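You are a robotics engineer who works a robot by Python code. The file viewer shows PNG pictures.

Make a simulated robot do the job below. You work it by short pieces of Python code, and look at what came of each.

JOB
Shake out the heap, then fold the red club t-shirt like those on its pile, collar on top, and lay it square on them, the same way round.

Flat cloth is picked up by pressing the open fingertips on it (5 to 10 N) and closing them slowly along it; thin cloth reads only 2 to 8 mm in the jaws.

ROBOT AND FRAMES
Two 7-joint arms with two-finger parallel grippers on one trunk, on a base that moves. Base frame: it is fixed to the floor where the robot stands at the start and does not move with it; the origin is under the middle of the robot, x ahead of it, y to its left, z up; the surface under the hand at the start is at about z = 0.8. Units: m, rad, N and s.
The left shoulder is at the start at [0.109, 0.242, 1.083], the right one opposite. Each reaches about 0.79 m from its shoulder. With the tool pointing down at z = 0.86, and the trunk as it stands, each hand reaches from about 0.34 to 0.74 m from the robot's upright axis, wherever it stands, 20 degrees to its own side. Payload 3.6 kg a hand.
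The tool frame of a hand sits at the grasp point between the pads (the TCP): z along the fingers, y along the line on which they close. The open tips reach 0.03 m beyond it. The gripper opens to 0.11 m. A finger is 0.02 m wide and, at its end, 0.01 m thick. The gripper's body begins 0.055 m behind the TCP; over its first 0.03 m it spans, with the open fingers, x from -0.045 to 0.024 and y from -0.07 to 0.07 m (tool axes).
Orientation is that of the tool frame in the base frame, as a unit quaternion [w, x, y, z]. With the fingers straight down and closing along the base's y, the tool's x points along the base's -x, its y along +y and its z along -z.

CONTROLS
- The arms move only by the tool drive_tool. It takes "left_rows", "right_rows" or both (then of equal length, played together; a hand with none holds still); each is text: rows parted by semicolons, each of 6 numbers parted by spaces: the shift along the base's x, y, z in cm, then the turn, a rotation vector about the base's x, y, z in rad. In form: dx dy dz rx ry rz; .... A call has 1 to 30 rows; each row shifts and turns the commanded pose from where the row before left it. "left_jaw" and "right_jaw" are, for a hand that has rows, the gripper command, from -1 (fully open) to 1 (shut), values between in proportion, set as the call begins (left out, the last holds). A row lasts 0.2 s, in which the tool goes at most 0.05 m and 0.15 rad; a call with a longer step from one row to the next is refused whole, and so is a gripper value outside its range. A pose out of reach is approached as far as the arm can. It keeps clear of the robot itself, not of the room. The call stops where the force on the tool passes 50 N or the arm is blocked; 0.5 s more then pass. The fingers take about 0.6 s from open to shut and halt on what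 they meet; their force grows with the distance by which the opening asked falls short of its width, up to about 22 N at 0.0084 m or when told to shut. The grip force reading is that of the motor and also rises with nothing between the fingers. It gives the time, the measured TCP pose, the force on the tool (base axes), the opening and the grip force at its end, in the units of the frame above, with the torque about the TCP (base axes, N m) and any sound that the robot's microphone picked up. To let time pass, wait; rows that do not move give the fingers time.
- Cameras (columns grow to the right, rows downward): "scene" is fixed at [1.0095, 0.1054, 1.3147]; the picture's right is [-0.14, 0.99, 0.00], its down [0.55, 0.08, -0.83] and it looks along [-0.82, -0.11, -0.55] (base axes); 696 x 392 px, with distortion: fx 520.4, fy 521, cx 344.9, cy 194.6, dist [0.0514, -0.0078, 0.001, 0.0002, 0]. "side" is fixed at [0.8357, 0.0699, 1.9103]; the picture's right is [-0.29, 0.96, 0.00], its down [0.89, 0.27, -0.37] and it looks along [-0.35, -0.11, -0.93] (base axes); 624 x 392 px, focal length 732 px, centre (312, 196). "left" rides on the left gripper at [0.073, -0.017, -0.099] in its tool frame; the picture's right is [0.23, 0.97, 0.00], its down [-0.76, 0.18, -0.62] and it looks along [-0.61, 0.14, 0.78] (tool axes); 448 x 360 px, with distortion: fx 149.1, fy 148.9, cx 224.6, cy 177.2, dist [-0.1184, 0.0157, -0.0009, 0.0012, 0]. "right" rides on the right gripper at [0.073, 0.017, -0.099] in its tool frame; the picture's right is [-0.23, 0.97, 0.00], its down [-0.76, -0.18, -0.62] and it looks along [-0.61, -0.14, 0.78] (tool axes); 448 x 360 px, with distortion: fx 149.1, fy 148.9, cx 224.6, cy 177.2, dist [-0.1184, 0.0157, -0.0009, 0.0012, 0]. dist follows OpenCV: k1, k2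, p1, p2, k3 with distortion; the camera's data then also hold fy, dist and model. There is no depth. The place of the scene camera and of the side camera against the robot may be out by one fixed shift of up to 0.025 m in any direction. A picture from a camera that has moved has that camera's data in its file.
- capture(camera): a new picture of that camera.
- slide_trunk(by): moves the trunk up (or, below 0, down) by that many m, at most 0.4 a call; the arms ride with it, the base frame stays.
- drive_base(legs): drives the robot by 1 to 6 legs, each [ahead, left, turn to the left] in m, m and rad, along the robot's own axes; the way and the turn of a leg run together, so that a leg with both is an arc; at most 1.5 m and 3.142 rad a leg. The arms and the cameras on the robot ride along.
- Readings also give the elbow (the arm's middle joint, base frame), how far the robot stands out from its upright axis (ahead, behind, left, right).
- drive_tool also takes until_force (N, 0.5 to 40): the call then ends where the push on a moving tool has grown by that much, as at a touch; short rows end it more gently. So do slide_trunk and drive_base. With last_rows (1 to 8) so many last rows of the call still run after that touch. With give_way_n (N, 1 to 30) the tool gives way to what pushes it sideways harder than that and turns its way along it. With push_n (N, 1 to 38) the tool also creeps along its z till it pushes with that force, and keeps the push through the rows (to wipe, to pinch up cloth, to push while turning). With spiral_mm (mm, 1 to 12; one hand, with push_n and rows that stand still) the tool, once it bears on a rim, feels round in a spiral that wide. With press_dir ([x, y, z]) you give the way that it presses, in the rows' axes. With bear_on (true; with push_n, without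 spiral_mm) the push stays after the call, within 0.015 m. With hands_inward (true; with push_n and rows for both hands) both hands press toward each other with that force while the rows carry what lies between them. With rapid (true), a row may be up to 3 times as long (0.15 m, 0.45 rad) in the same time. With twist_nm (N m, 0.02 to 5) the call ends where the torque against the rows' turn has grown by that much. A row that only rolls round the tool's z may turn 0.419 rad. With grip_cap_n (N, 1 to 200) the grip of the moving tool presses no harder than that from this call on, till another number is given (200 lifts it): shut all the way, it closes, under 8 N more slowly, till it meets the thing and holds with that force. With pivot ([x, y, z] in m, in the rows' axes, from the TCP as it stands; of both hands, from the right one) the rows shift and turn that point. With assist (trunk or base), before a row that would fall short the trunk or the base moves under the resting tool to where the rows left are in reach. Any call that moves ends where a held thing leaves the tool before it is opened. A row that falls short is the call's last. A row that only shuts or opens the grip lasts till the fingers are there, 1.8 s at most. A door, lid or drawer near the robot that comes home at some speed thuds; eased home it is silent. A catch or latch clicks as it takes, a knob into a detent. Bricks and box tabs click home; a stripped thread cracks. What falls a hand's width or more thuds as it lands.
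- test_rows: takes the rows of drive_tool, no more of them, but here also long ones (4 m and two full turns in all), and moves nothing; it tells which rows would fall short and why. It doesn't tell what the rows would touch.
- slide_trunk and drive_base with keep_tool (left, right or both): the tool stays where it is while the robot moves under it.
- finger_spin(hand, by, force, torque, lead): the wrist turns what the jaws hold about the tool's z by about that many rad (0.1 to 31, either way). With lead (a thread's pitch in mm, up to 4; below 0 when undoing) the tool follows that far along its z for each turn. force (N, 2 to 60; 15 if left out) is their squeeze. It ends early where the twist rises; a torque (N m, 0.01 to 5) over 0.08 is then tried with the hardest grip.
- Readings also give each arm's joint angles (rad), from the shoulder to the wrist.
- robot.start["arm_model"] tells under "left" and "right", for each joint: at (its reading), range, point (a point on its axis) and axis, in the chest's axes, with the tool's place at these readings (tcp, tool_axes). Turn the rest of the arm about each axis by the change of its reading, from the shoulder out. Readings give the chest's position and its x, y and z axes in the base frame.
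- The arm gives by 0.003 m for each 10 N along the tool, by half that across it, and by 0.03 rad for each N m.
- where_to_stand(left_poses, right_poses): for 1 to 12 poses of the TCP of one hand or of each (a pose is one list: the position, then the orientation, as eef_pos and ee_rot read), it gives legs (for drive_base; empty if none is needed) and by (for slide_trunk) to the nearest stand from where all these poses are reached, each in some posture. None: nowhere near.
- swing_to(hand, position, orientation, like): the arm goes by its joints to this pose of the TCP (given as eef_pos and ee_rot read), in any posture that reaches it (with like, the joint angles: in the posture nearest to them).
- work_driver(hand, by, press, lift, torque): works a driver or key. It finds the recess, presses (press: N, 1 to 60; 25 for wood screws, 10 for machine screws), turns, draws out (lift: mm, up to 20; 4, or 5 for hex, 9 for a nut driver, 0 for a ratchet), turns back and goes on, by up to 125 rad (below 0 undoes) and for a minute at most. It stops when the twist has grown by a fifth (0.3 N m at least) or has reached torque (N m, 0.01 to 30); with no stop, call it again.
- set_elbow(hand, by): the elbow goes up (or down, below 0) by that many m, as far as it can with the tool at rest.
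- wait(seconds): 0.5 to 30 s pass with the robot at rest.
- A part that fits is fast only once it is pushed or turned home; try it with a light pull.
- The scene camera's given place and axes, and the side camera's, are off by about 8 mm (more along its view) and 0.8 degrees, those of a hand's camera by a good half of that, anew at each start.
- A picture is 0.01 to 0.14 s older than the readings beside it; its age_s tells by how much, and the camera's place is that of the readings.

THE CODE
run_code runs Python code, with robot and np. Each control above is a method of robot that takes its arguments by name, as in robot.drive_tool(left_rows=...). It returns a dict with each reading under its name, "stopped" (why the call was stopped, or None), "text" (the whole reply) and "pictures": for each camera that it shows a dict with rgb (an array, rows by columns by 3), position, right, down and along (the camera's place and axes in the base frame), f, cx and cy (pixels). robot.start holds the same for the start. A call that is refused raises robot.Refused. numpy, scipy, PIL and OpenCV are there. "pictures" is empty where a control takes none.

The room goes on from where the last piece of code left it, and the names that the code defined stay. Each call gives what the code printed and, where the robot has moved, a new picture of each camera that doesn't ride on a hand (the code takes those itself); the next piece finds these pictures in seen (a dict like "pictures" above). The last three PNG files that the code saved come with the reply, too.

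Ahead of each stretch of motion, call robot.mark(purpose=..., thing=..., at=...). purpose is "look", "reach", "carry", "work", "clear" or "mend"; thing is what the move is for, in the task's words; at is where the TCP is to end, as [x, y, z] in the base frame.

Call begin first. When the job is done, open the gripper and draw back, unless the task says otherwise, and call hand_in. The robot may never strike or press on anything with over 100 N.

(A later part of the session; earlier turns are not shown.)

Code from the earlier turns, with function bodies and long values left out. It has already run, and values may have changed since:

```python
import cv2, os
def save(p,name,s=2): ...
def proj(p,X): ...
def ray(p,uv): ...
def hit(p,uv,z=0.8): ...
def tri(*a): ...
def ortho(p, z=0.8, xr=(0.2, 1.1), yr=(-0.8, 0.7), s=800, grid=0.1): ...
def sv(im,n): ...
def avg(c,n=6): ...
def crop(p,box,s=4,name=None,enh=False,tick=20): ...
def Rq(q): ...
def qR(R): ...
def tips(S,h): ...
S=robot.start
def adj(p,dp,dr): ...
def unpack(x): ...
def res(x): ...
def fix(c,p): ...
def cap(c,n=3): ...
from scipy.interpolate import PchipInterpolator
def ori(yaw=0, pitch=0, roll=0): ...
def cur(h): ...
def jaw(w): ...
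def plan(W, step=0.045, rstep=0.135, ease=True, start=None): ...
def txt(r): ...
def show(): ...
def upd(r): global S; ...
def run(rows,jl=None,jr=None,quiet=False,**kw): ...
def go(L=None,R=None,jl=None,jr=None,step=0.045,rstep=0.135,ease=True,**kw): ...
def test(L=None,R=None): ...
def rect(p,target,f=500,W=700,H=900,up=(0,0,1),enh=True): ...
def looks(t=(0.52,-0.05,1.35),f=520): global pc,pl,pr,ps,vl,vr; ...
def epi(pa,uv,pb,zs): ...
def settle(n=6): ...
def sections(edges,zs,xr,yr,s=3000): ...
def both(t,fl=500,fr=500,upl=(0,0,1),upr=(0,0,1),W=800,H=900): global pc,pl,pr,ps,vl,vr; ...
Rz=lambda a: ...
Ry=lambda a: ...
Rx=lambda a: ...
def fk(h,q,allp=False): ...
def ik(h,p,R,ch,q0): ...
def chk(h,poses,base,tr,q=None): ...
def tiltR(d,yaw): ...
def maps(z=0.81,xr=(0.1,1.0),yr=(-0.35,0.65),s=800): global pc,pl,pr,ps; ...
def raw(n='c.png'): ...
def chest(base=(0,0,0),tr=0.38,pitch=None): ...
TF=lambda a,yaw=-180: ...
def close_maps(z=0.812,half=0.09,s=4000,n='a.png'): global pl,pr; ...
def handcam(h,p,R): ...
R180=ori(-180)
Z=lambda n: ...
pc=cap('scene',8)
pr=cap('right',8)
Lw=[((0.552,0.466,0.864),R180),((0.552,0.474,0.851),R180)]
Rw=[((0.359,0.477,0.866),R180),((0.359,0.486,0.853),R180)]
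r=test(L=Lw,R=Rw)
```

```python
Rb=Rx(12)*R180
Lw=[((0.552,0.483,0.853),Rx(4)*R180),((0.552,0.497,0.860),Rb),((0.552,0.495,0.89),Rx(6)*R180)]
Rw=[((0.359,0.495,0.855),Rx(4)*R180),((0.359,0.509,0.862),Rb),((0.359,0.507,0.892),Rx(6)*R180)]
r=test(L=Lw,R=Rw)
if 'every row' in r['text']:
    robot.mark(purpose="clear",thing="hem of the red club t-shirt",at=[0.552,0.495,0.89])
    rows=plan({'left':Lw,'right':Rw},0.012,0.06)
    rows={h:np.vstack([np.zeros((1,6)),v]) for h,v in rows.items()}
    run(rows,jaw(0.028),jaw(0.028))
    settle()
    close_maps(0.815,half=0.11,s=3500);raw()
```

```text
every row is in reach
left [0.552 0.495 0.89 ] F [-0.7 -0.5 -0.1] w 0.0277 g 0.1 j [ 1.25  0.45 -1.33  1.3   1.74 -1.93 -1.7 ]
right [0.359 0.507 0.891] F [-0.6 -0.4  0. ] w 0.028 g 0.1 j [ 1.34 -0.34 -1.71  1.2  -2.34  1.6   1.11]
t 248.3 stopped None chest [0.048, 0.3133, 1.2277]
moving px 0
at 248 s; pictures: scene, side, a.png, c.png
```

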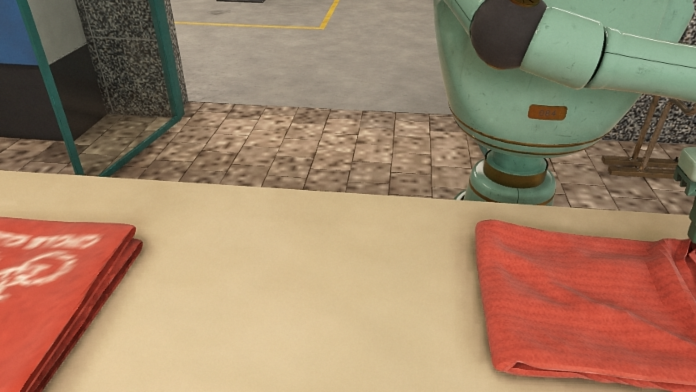

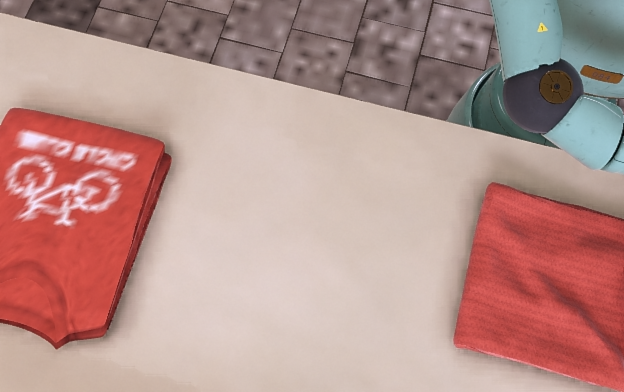

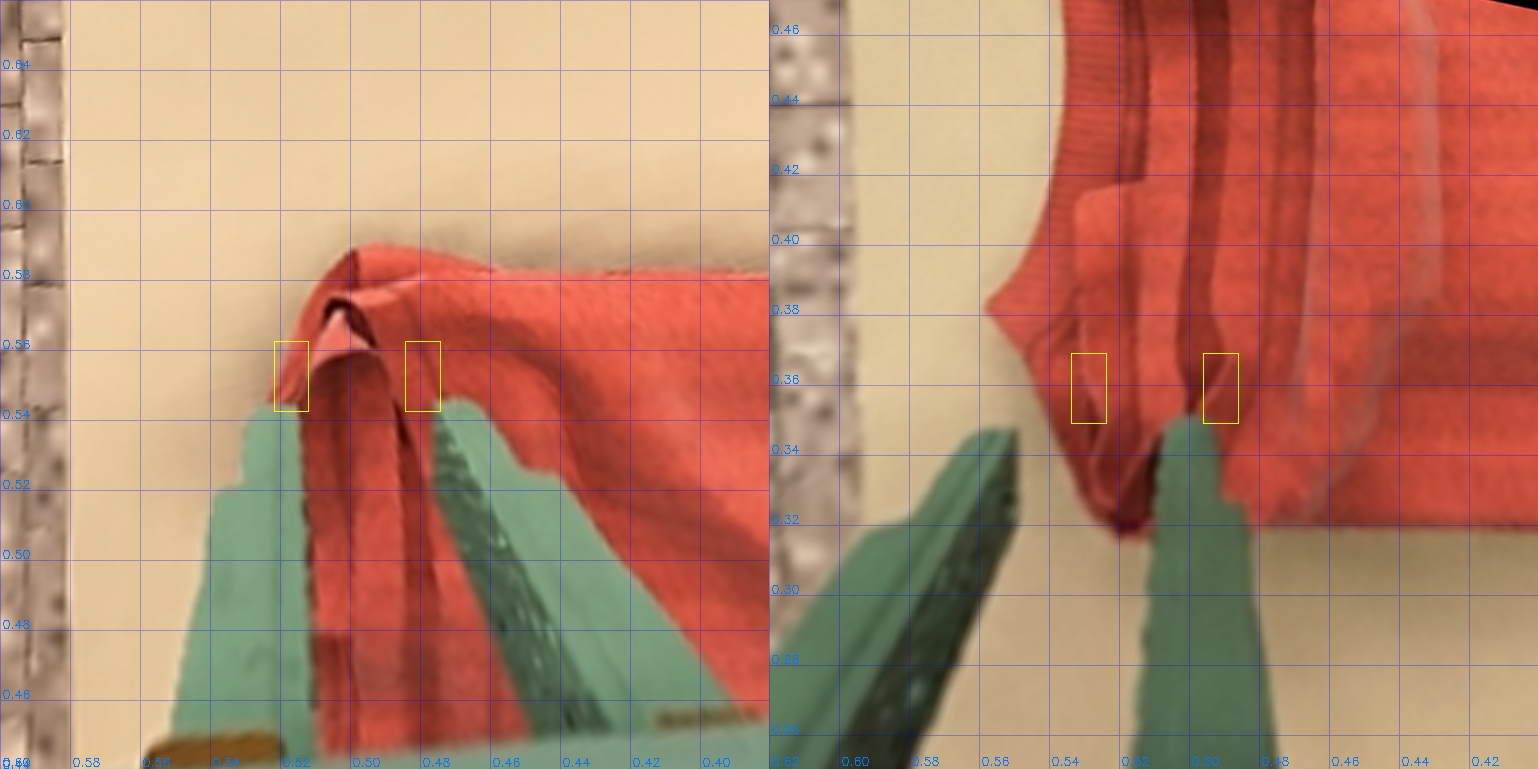

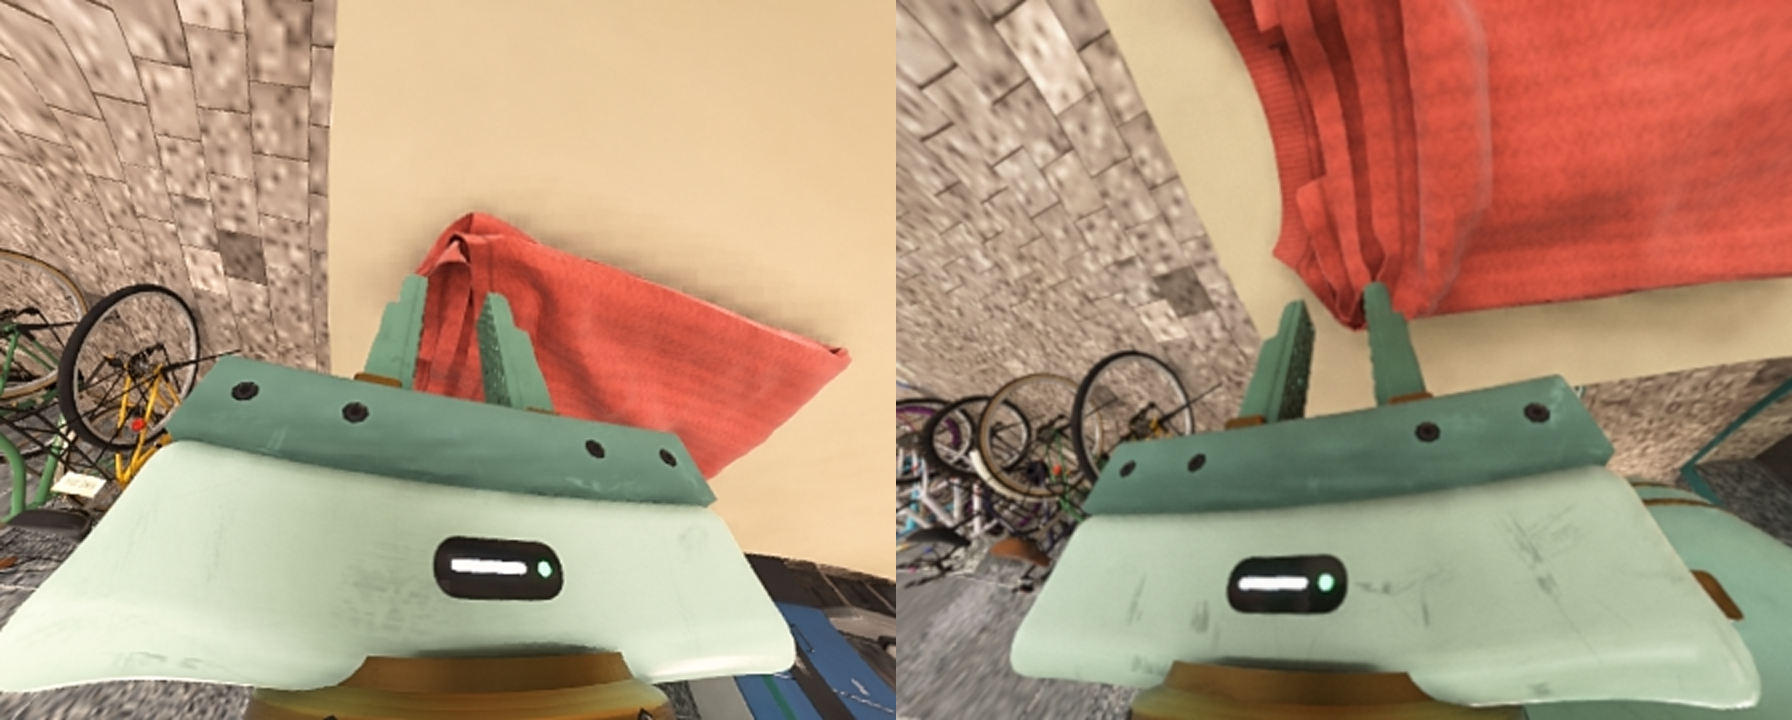

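```python
am=robot.start['arm_model']
for h in('left','right'):
    print(h,[np.round(j['range'],2).tolist() for j in am[h]['joints']] if 'joints' in am[h] else am[h])
def pair(c,ang,tilt=0,half=0.0965):
    # c: midpoint of the fingertips; ang: turn from the grasp pose; tilt: tips lean along the turned -y axis (away from the robot at ang=90)
    Rt=Rz(ang)*Rx(-tilt)*R180; u=Rz(ang).apply([1,0,0]);c=np.array(c,float)
    return {'left':(c+half*u-Rt.apply([0,0,0.03]),Rt),'right':(c-half*u-Rt.apply([0,0,0.03]),Rt)}
b=(0.025,0.125,0)
P=[pair((0.45,0.22,0.806),0,-4),pair((0.45,0.24,0.9),0),pair((0.46,0.24,1.0),0),pair((0.48,0.22,1.1),5),pair((0.5,0.19,1.18),20,5),pair((0.56,0.15,1.21),50,20),pair((0.65,0.125,1.21),80,40),pair((0.70,0.125,1.2),93,50)]
Q={}
for h in('left','right'):
    Q[h]=chk(h,[p[h] for p in P],b,0.14)
b=(0.11,-0.43,0)
P=[pair((0.80,-0.415,1.19),93,50),pair((0.81,-0.415,1.14),93,50),pair((0.74,-0.42,1.11),93,45),pair((0.6,-0.43,0.98),93,40),pair((0.5,-0.435,0.89),93,35),pair((0.44,-0.44,0.85),93,30)]
for h in('left','right'):
    chk(h,[p[h] for p in P],b,0.14,Q[h])
```

```text
left {'at': [2.40524, 0.64804, -1.71077, 1.60448, 2.82988, -2.21081, 1.75755], 'range': [[-1.15192, 2.96706], [-0.40143, 2.56563], [-2.56563, 2.56563], [0.03491, 2.51327], [-2.86234, 2.86234], [-2.86234, 2.86234], [-3.00197, 3.00197]], 'point': [[0.0192, 0.1737, 0.0001], [0.0192, 0.2417, 0.0001], [0.0693, 0.2982, 0.0555], [0.2009, 0.407, 0.1947], [0.2618, 0.3492, 0.2427], [0.357, 0.1907, 0.3072], [0.3706, 0.1906, 0.2539]], 'axis': [[0.0, -1.0, 0.0], [-0.7414, 0.0, 0.6711], [-0.535, -0.6037, -0.5911], [0.6776, 0.1112, -0.7269], [-0.4862, 0.8094, -0.3294], [-0.9482, 0.1601, 0.2743], [-0.2468, 0.0021, 0.9691]], 'slides': [False, False, False, False, False, False, False], 'tcp': [0.4039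, 0.1903, 0.1231], 'tool_axes': [[-0.9691, -0.002, -0.2467], [-0.0015, 1.0, -0.0025], [0.2468, -0.0021, -0.9691]]}
right {'at': [2.44398, 0.64891, -1.64585, 1.80886, -1.7654, 2.15443, -2.7002], 'range': [[-1.15192, 2.96706], [-0.40143, 2.56563], [-2.56563, 2.56563], [0.03491, 2.51327], [-2.86234, 2.86234], [-2.86234, 2.86234], [-3.00197, 3.00197]], 'point': [[0.0192, -0.1737, 0.0001], [0.0192, -0.2417, 0.0001], [0.0671, -0.2983, 0.0573], [0.1918, -0.4071, 0.2028], [0.238, -0.3345, 0.2468], [0.299, -0.1554, 0.2973], [0.3129, -0.1549, 0.2441]], 'axis': [[0.0, -1.0, 0.0], [0.7668, 0.0, -0.6419], [0.5114, -0.6044, 0.6109], [-0.7355, 0.0597, 0.6749], [0.3112, 0.9146, 0.2583], [-0.2324, 0.7873, -0.5711], [0.2537, 0.0085, -0.9673]], 'slides': [False, False, False, False, False, False, False], 'tcp': [0.3472, -0.1538, 0.1136], 'tool_axes': [[-0.9673, 0.0002, -0.2537], [-0.002, 1.0, 0.0083], [0.2537, 0.0085, -0.9673]]}
left [0.55 0.22 0.84] err 0.000 0.00 [ 1.16  0.25 -1.37  1.2   1.61 -1.81 -1.64] el [0.36 0.42 1.08]
left [0.55 0.24 0.93] err 0.000 0.00 [ 1.31  0.41 -1.34  1.44  1.86 -1.95 -1.52] el [0.36 0.46 1.12]
left [0.56 0.24 1.03] err 0.000 0.00 [ 1.53  0.42 -1.36  1.45  2.13 -2.1  -1.42] el [0.38 0.47 1.19]
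left [0.58 0.23 1.13] err 0.000 0.00 [ 1.77  0.33 -1.4   1.26  2.39 -2.24 -1.31] el [0.39 0.44 1.26]
left [0.59 0.23 1.21] err 0.000 0.00 [ 1.94  0.28 -1.42  1.09  2.54 -2.26 -1.12] el [0.38 0.43 1.31]
left [0.61 0.23 1.24] err 0.000 0.00 [ 1.96  0.4  -1.39  1.22  2.29 -1.93 -0.78] el [0.37 0.46 1.31]
left [0.65 0.22 1.23] err 0.000 0.00 [ 1.92  0.44 -1.42  1.47  1.72 -1.66 -0.2 ] el [0.37 0.47 1.3 ]
left [0.67 0.22 1.22] err 0.000 0.00 [ 1.89  0.38 -1.5   1.48  1.45 -1.66  0.12] el [0.38 0.46 1.29]
right [0.35 0.22 0.84] err 0.000 0.00 [ 1.27 -0.04 -1.81  1.58 -2.46  1.55  1.26] el [ 0.37 -0.08  1.09]
right [0.35 0.24 0.93] err 0.000 0.00 [ 1.47 -0.14 -1.72  1.61 -2.33  1.76  1.22] el [ 0.38 -0.05  1.16]
right [0.36 0.24 1.03] err 0.000 0.00 [ 1.67 -0.13 -1.57  1.64 -2.2   1.91  1.15] el [ 0.39 -0.05  1.22]
right [0.38 0.21 1.13] err 0.000 0.00 [ 1.87 -0.04 -1.46  1.63 -2.06  2.05  0.92] el [ 0.39 -0.08  1.29]
right [0.41 0.16 1.21] err 0.000 0.00 [ 2.11  0.07 -1.49  1.57 -1.94  2.19  0.42] el [ 0.37 -0.11  1.36]
right [0.49 0.08 1.24] err 0.000 0.00 [ 2.3   0.19 -1.73  1.55 -2.01  2.12 -0.31] el [ 0.34 -0.15  1.4 ]
right [0.61 0.03 1.23] err 0.000 0.00 [ 2.22  0.35 -1.82  1.55 -2.25  1.65 -0.68] el [ 0.35 -0.2   1.37]
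right [0.68 0.03 1.22] err 0.000 0.00 [ 2.08  0.4  -1.79  1.46 -2.35  1.31 -0.77] el [ 0.36 -0.21  1.34]
left [ 0.77 -0.32  1.21] err 0.000 0.00 [ 1.86  0.4  -1.5   1.44  1.41 -1.6   0.05] el [ 0.46 -0.09  1.28]
left [ 0.78 -0.32  1.16] err 0.000 0.00 [ 1.78  0.4  -1.53  1.44  1.29 -1.51  0.06] el [ 0.47 -0.09  1.25]
left [ 0.71 -0.32  1.13] err 0.000 0.00 [ 1.79  0.48 -1.59  1.72  1.41 -1.66  0.29] el [ 0.46 -0.07  1.26]
left [ 0.58 -0.33  1.  ] err 0.000 0.00 [ 1.62  0.53 -1.78  2.17  1.29 -1.87  0.81] el [ 0.45 -0.06  1.2 ]
left [ 0.48 -0.34  0.91] err 0.000 0.00 [ 1.4   0.46 -1.94  2.31  1.18 -2.04  1.13] el [ 0.45 -0.07  1.13]
left [ 0.42 -0.34  0.88] err 0.000 0.00 [ 1.28  0.41 -2.01  2.33  1.16 -2.11  1.27] el [ 0.44 -0.09  1.1 ]
right [ 0.78 -0.51  1.21] err 0.000 0.00 [ 2.04  0.33 -1.79  1.37 -2.35  1.28 -0.78] el [ 0.46 -0.75  1.33]
right [ 0.79 -0.51  1.16] err 0.000 0.00 [ 1.95  0.33 -1.81  1.36 -2.42  1.22 -0.7 ] el [ 0.47 -0.74  1.3 ]
right [ 0.72 -0.52  1.13] err 0.000 0.00 [ 1.99  0.43 -1.85  1.67 -2.46  1.34 -0.58] el [ 0.45 -0.78  1.31]
right [ 0.59 -0.53  1.  ] err 0.000 0.00 [ 1.85  0.51 -2.02  2.16 -2.84  1.53 -0.18] el [ 0.45 -0.8   1.26]
right [ 0.49 -0.53  0.91] err 0.004 0.04 [ 2.05  0.04 -2.55  2.3  -2.84  1.28  0.65] el [ 0.47 -0.67  1.32]
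right [ 0.43 -0.54  0.88] err 0.008 0.08 [ 1.92 -0.02 -2.55  2.34 -2.84  1.36  0.69] el [ 0.48 -0.65  1.28]
at 248 s; pictures: none, as the robot has not moved
```

```python
robot.mark(purpose="reach",thing="fold end of the red club t-shirt",at=[0.548,0.215,0.838])
Rg=Rx(4)*R180
Lw=[((0.546,0.47,0.91),Rg),((0.53,0.405,0.905),Rg)]
Rw=[((0.353,0.482,0.912),Rg),((0.337,0.417,0.907),Rg)]
r=test(L=Lw,R=Rw)
if 'every row' in r['text']:
    go(L=Lw,R=Rw,jl=jaw(0.055),jr=jaw(0.055),step=0.035)
    pl=cap('left',4);pr=cap('right',4);raw('b.png');pl1,pr1=pl,pr
    r=upd(robot.drive_base(legs=[[0.018,-0.185,0]]));show();print(S['robot x, y, heading'])
    pl=cap('left',4);pr=cap('right',4);ps=cap('side')
    sv(np.hstack([ortho(p,0.815,(0.26,0.62),(0.12,0.32),2500,0.02) for p in (pl,pr,ps)]),'a.png');raw()
```

```text
every row is in reach
left [0.53  0.405 0.906] F [-0.3  0.   0.2] w 0.0547 g 0.1 j [ 1.28  0.3  -1.37  1.34  1.79 -1.97 -1.49]
right [0.337 0.417 0.908] F [-0.4 -0.3 -0.1] w 0.055 g 0.0 j [ 1.39 -0.06 -1.72  1.67 -2.4   1.68  1.25]
t 249.7 stopped None chest [0.0479, 0.3133, 1.228]
left [0.547 0.221 0.906] F [-0.7 -0.3  0.2] w 0.0547 g 0.1 j [ 1.28  0.3  -1.37  1.34  1.79 -1.97 -1.49]
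right [0.354 0.234 0.907] F [-0.5  0.  -0.3] w 0.055 g 0.0 j [ 1.39 -0.06 -1.72  1.67 -2.4   1.69  1.25]
t 251.8 stopped None chest [0.0652, 0.1297, 1.2283]
[0.0242, 0.1285, -0.001]
at 252 s; pictures: scene, side, b.png, a.png, c.png
```

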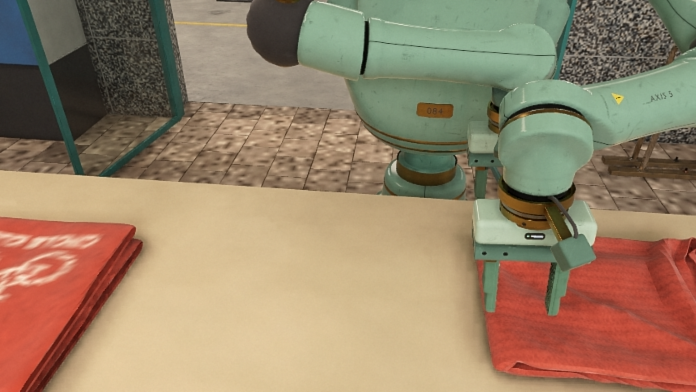

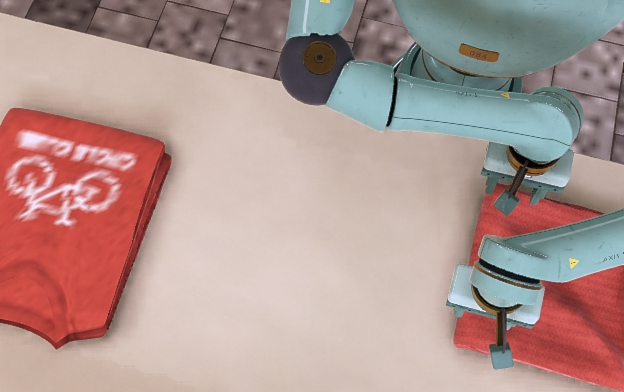

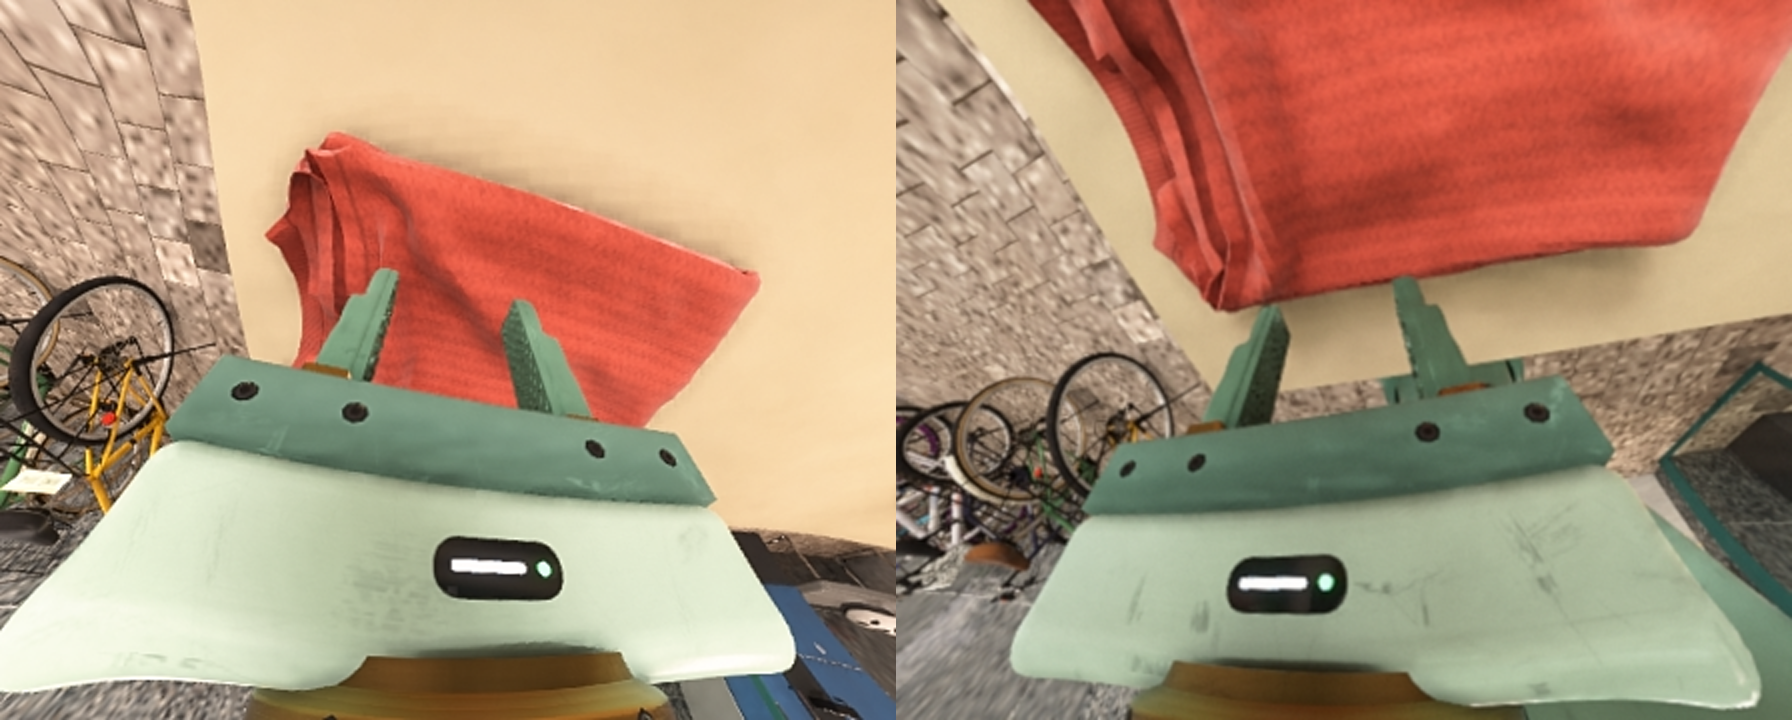

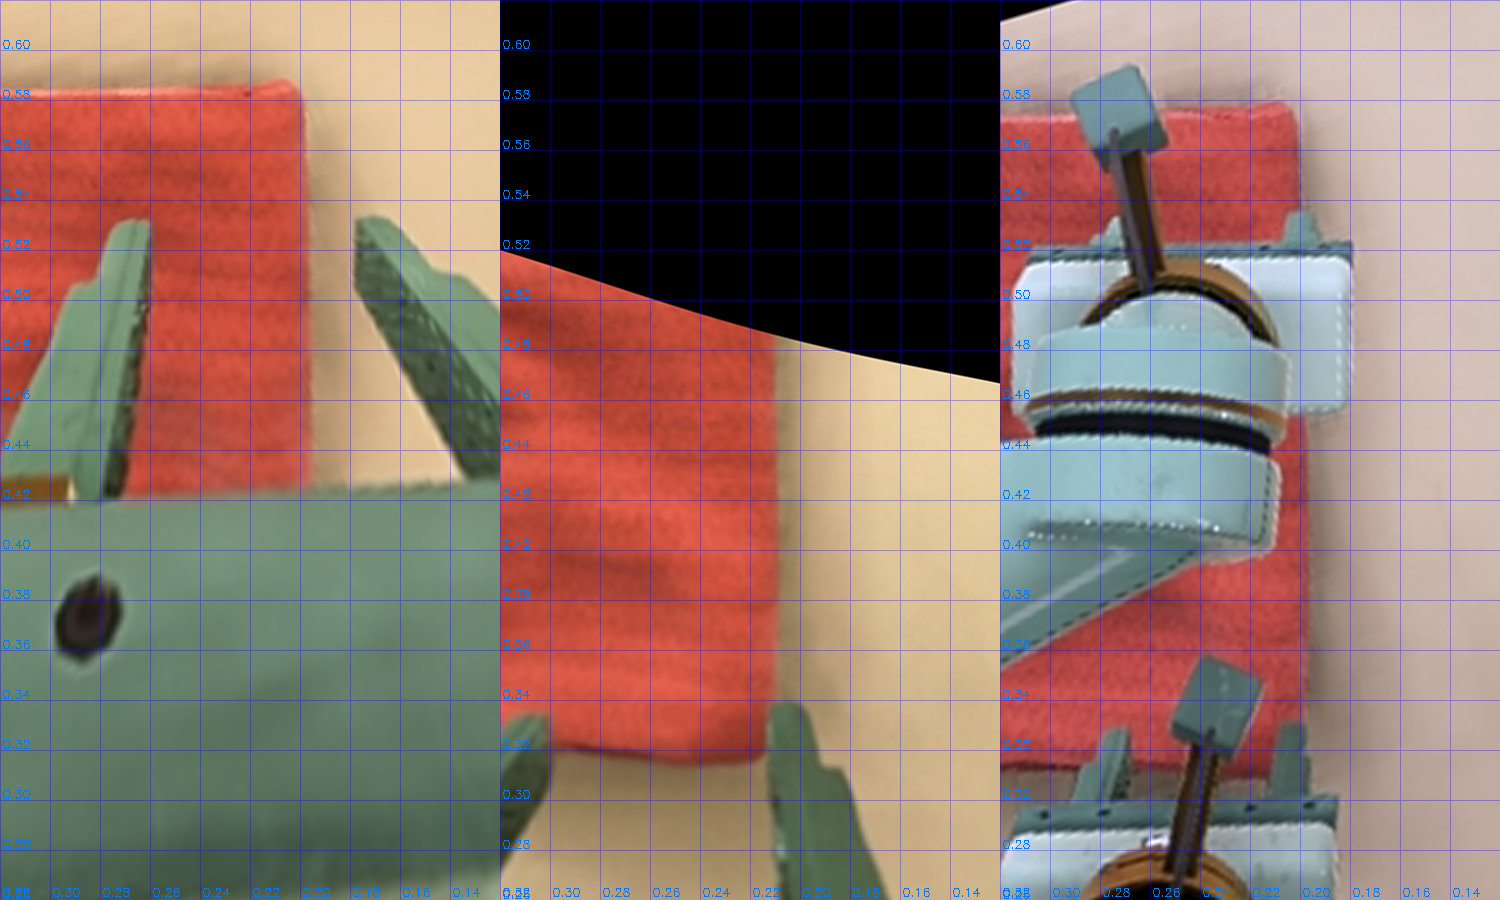

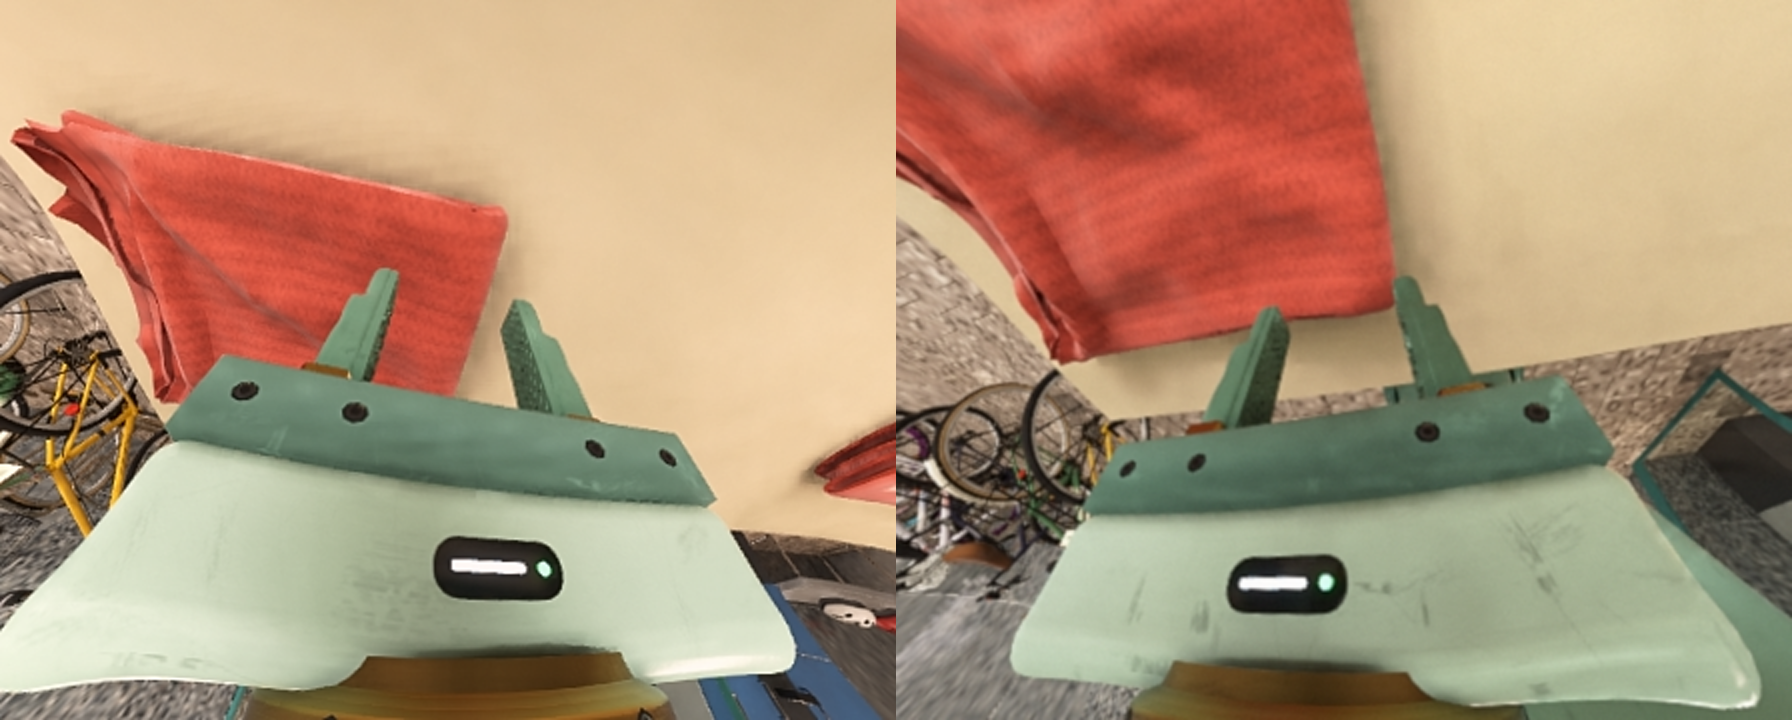

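```python
go(L=[((0.548,0.2205,0.842),Rg)],R=[((0.354,0.227,0.844),Rg)],step=0.022)
run(Z(4),push_n=6)
print(cur('left')[0],cur('right')[0])
close_maps(0.808,n='b.png')
```

```text
left [0.548 0.22  0.842] F [-0.5 -0.1  0.4] w 0.0547 g 0.0 j [ 1.17  0.25 -1.37  1.2   1.62 -1.82 -1.63]
right [0.354 0.227 0.844] F [-0.5  0.1  0.4] w 0.055 g 0.1 j [ 1.27 -0.05 -1.79  1.58 -2.46  1.57  1.25]
t 253.0 stopped None chest [0.0651, 0.1293, 1.2284]
left [0.548 0.22  0.837] F [-0.3  0.1  3.2] w 0.0547 g 0.4 j [ 1.17  0.24 -1.37  1.19  1.6  -1.81 -1.64]
right [0.354 0.227 0.84 ] F [-0.7 -0.5  3.2] w 0.055 g 0.1 j [ 1.26 -0.05 -1.79  1.57 -2.47  1.56  1.25]
t 254.4 stopped None chest [0.0648, 0.1292, 1.2284]
[0.5479 0.2202 0.8368] [0.3538 0.2267 0.84  ]
at 254 s; pictures: scene, side, b.png
```

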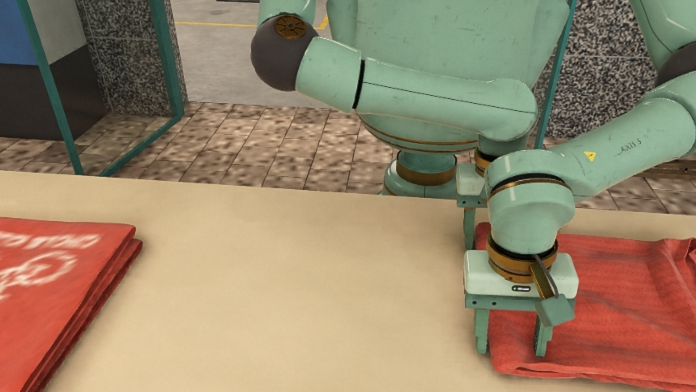

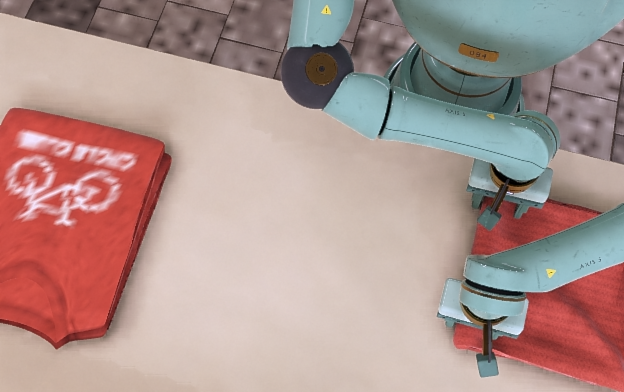

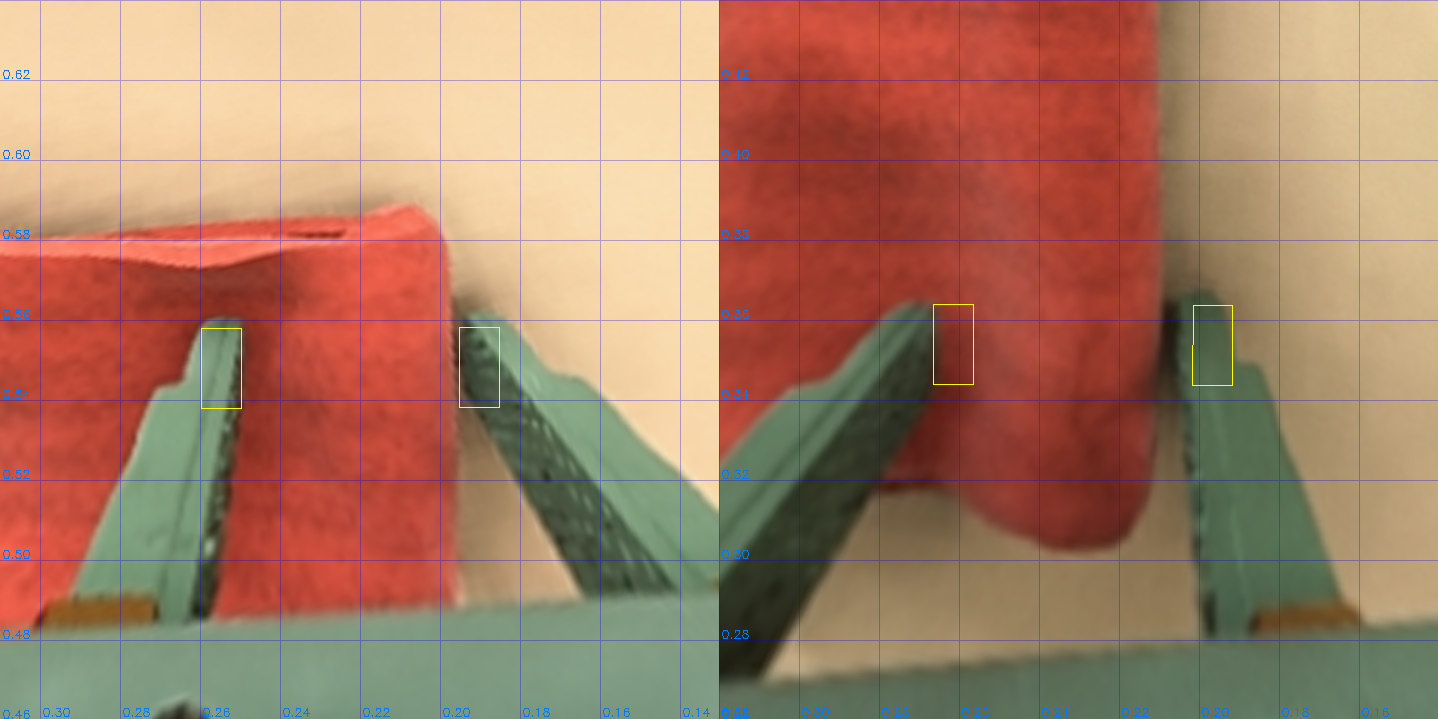

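```python
run(Z(3),push_n=6.5)
run(Z(4),jl=1,jr=1,push_n=6)
print(cur('left')[0],cur('right')[0])
close_maps(0.808,n='b.png');raw()
```

```text
left [0.548 0.22  0.836] F [-0.6  0.2  5.8] w 0.0547 g 0.3 j [ 1.16  0.24 -1.38  1.18  1.6  -1.8  -1.64]
right [0.354 0.227 0.839] F [-1.  -1.1  5.2] w 0.0549 g 0.0 j [ 1.26 -0.05 -1.79  1.57 -2.47  1.56  1.25]
t 255.2 stopped None chest [0.0643, 0.1291, 1.2281]
left [0.548 0.221 0.837] F [-1.8  1.   6.5] w 0.0086 g 17.0 j [ 1.17  0.24 -1.37  1.18  1.61 -1.81 -1.64]
right [0.354 0.228 0.842] F [0.9 1.6 6.5] w 0.0086 g 22.1 j [ 1.27 -0.05 -1.8   1.57 -2.47  1.57  1.25]
t 256.8 stopped None chest [0.0643, 0.1296, 1.228]
[0.5479 0.221  0.8373] [0.3541 0.2282 0.8415]
at 257 s; pictures: scene, side, b.png, c.png
```

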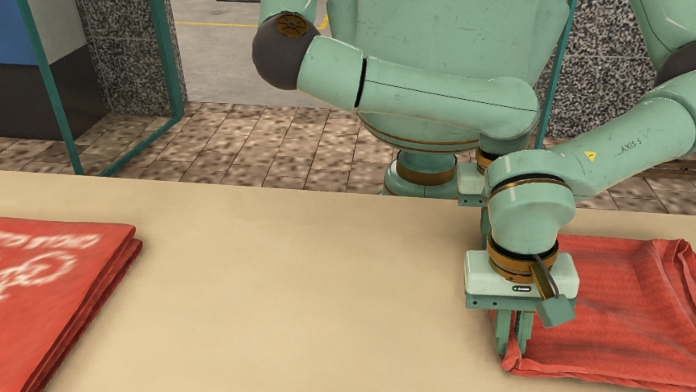

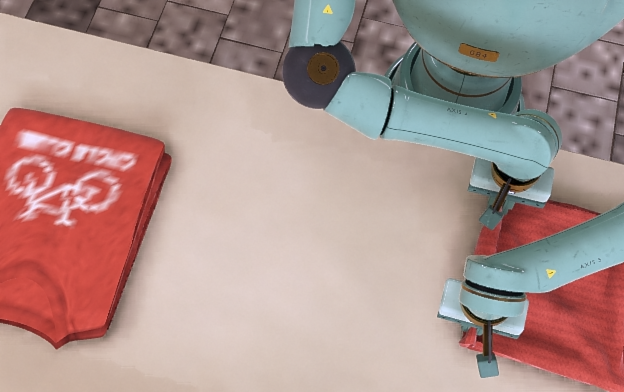

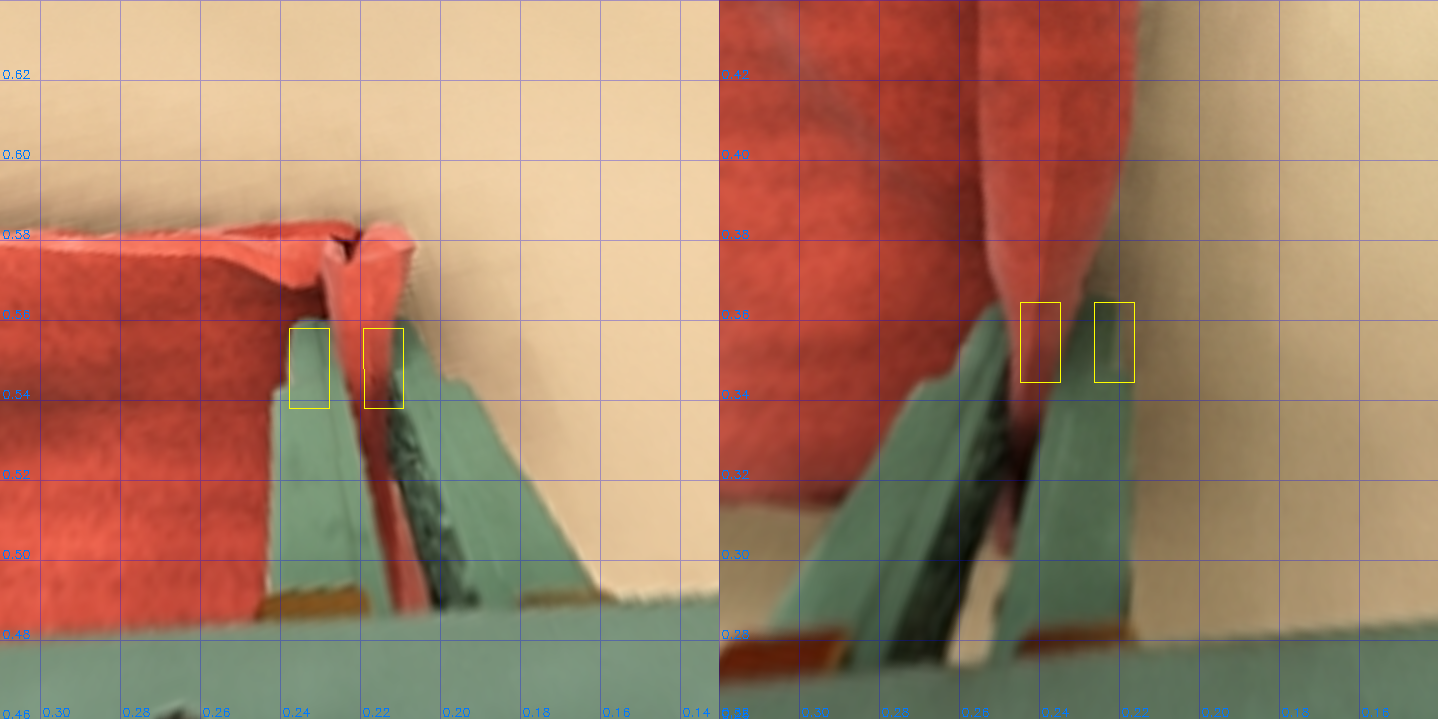

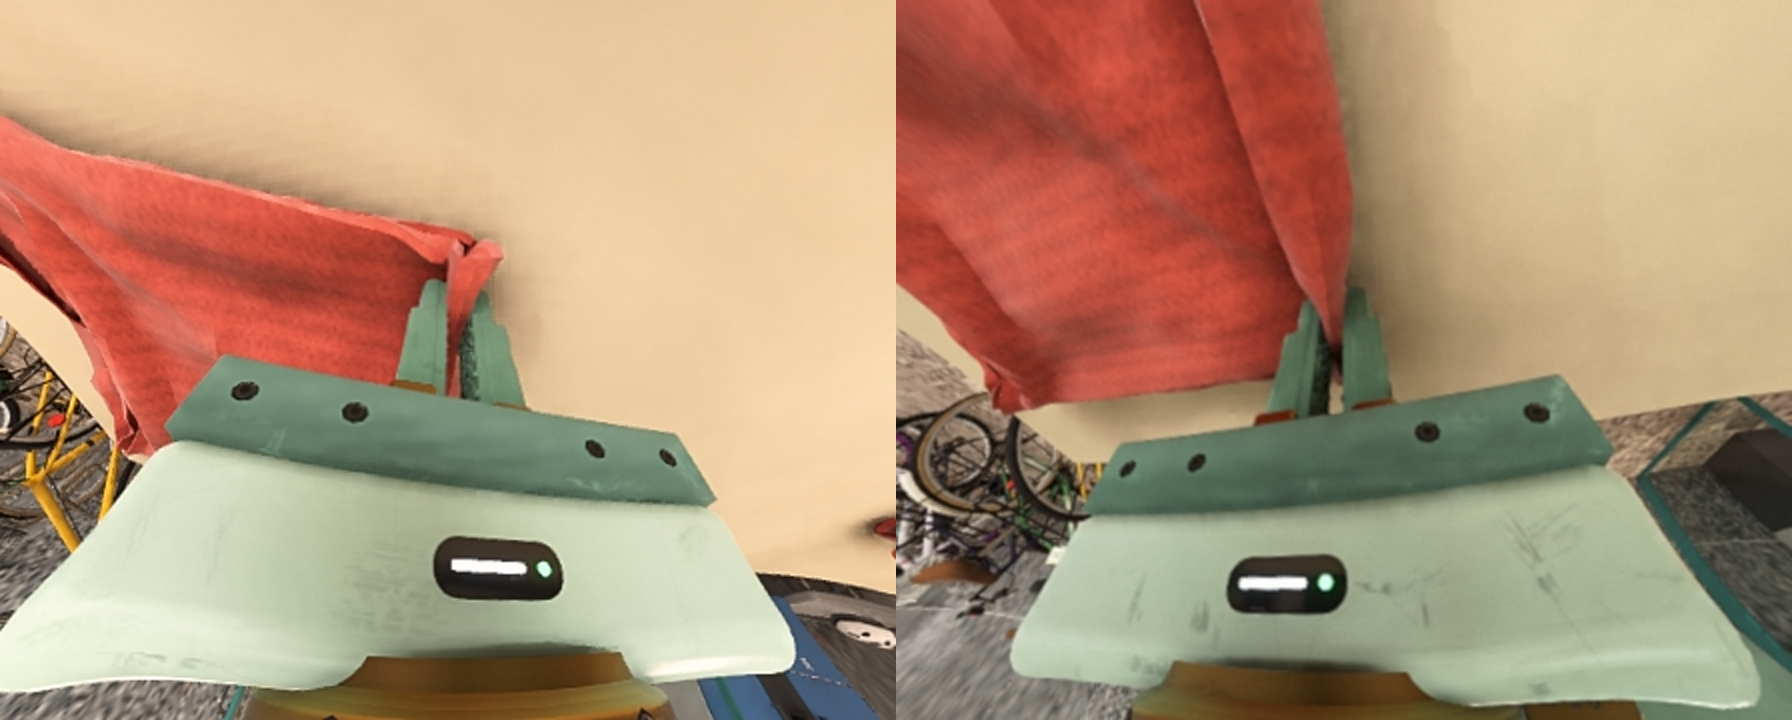

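```python
robot.mark(purpose="carry",thing="folded red club t-shirt",at=[0.42,-0.34,0.875])
gL=cur('left')[0].copy();gR=cur('right')[0].copy()
Lw=[(gL+[0,0.012,0.03],None),(gL+[0,0.045,0.14],R180)]
Rw=[(gR+[0,0.012,0.03],None),(gR+[0,0.045,0.138],R180)]
r=test(L=Lw,R=Rw)
if 'every row' in r['text']:
    go(L=Lw,R=Rw,step=0.022)
    pl=cap('left',4);pr=cap('right',4);pc=cap('scene',4);raw()
    sv(cv2.resize(pc['rgb'][60:392,420:696],None,fx=3,fy=3,interpolation=cv2.INTER_CUBIC),'a.png')
```

```text
every row is in reach
left [0.548 0.266 0.976] F [-0.7  0.1 -0.8] w 0.0083 g 17.0 j [ 1.38  0.48 -1.31  1.5   1.98 -2.05 -1.47]
right [0.354 0.272 0.978] F [-0.2 -0.2 -0.5] w 0.0082 g 22.1 j [ 1.56 -0.22 -1.64  1.52 -2.26  1.84  1.18]
t 259.0 stopped None chest [0.0655, 0.1297, 1.2283]
at 259 s; pictures: scene, side, c.png, a.png
```

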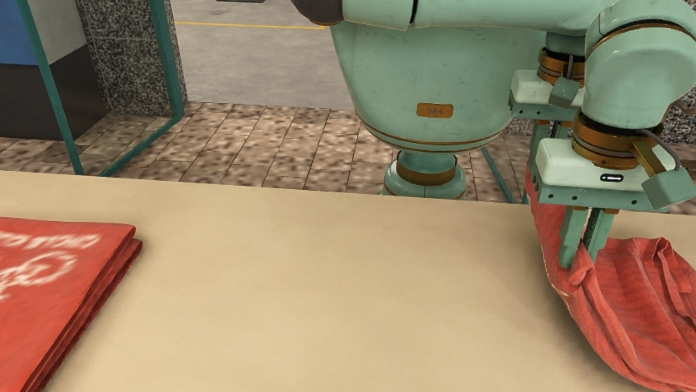

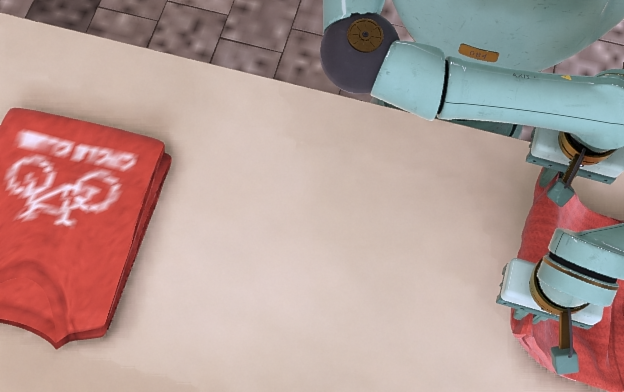

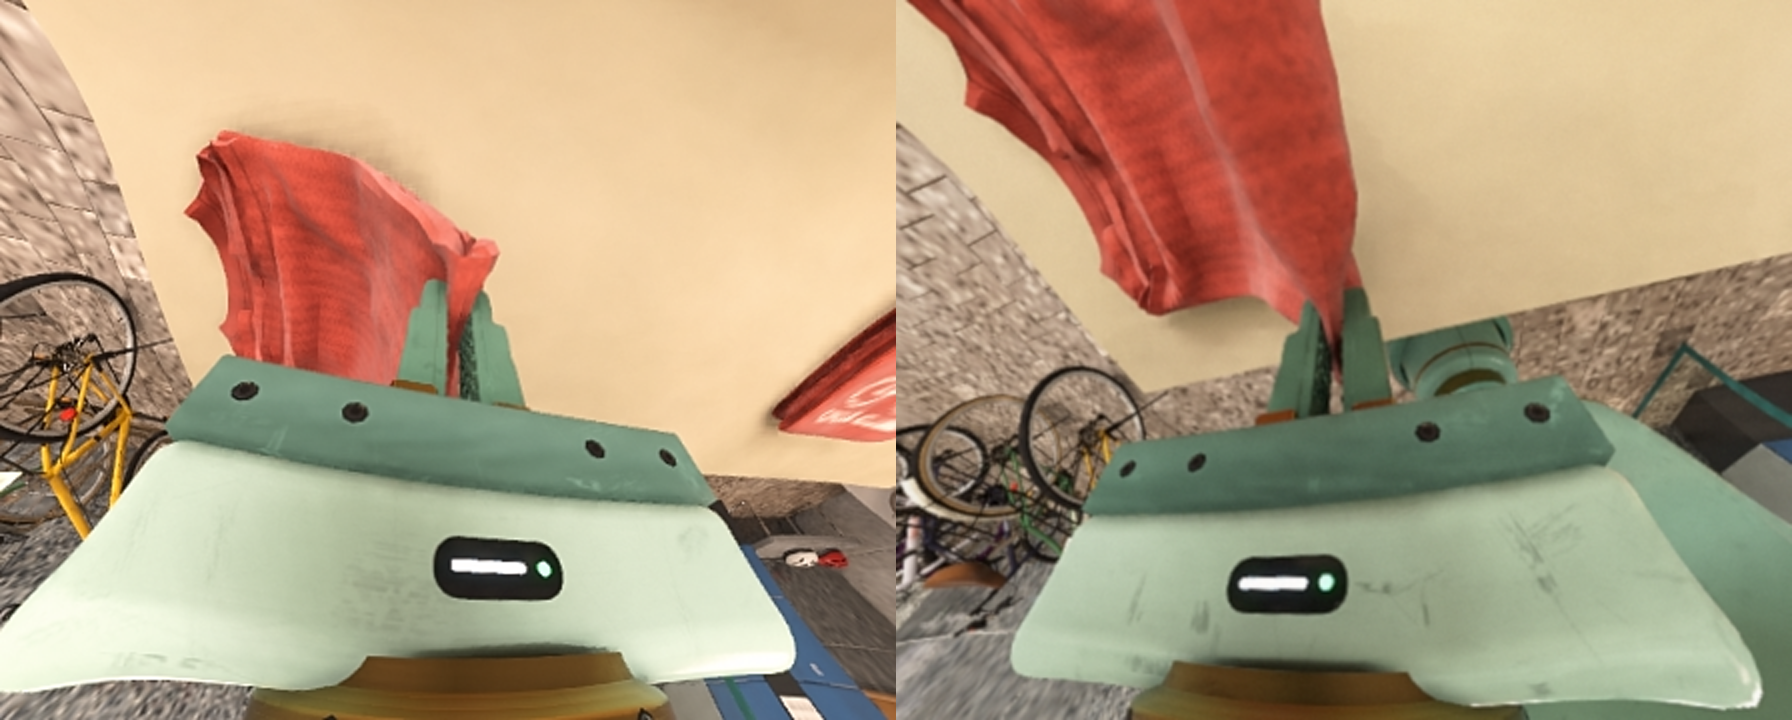

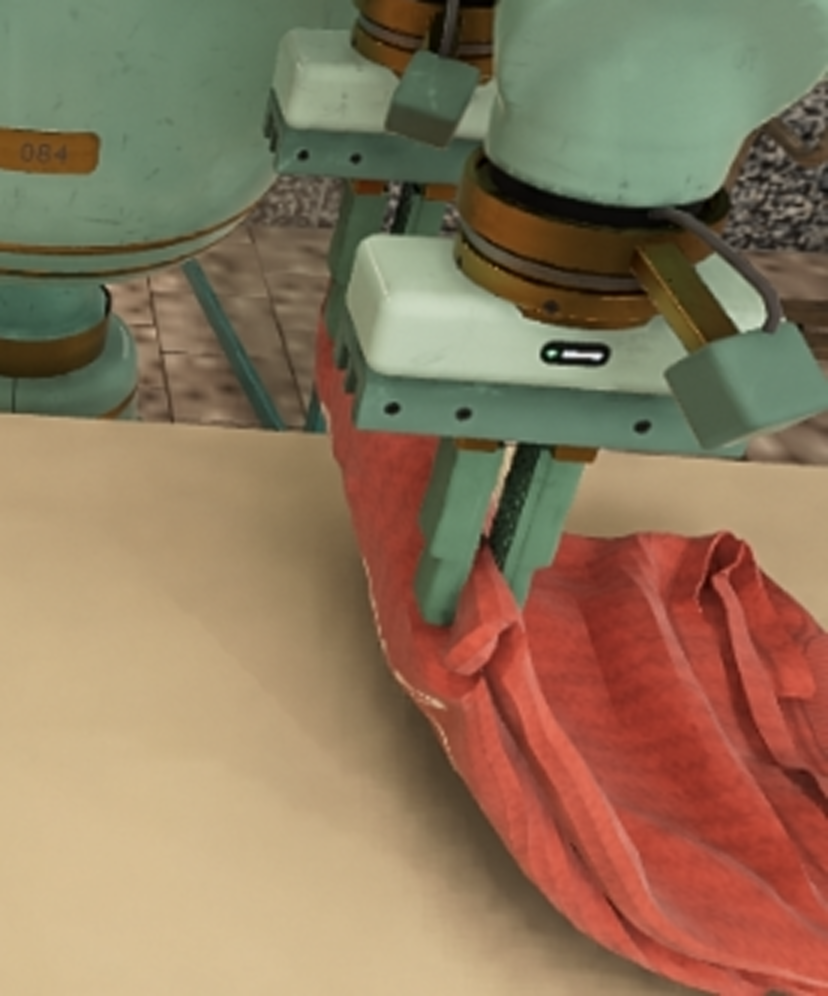

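```python
def pairpath(keys,n=6,half=0.0965):
    # keys: rows of (cx,cy,cz,ang,tilt); dense smooth waypoints so that the spacing is kept
    K=np.array(keys,float)
    d=np.sqrt((np.diff(K[:,:3],axis=0)**2).sum(1)+(np.radians(np.diff(K[:,3]))*0.2)**2+(np.radians(np.diff(K[:,4]))*0.1)**2)
    t=np.r_[0,np.cumsum(d)];f=PchipInterpolator(t,K)
    U=f(np.linspace(0,t[-1],n*(len(K)-1)+1))[1:]
    P=[pair(u[:3],u[3],u[4],half) for u in U]
    return [p['left'] for p in P],[p['right'] for p in P]
def tipc():
    a=[cur(h)[0]+cur(h)[1].apply([0,0,0.03]) for h in('left','right')]
    d=a[0]-a[1];return (a[0]+a[1])/2,np.degrees(np.arctan2(d[1],d[0])),np.linalg.norm(d),d[2]
c,a,l,dz=tipc();print(c,a,l,dz)
keys=[(*c,0,0),(0.455,0.272,1.05,0,0),(0.475,0.25,1.13,5,2),(0.51,0.205,1.175,25,8),(0.58,0.155,1.19,60,25),(0.665,0.128,1.19,92,45)]
Lw,Rw=pairpath(keys)
# let the small told offset between the hands fade out along the way
oL=cur('left')[0]-pair(c,0,0)['left'][0];oR=cur('right')[0]-pair(c,0,0)['right'][0];print(oL,oR)
w=np.linspace(1,0,len(Lw))
Lw=[(p+oL*k,R) for (p,R),k in zip(Lw,w)];Rw=[(p+oR*k,R) for (p,R),k in zip(Rw,w)]
rows=plan({'left':Lw,'right':Rw},0.024,0.085);print(len(rows['left']))
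r=test(L=Lw,R=Rw)
```

```text
[0.45071995 0.26903027 0.94675102] -1.9676378944313522 0.19516119366771315 -0.0015014399443818993
[ 0.00108005 -0.00323027 -0.00075102] [-0.00071995  0.00346973  0.00074898]
30
every row is in reach
at 259 s; pictures: scene, side
```

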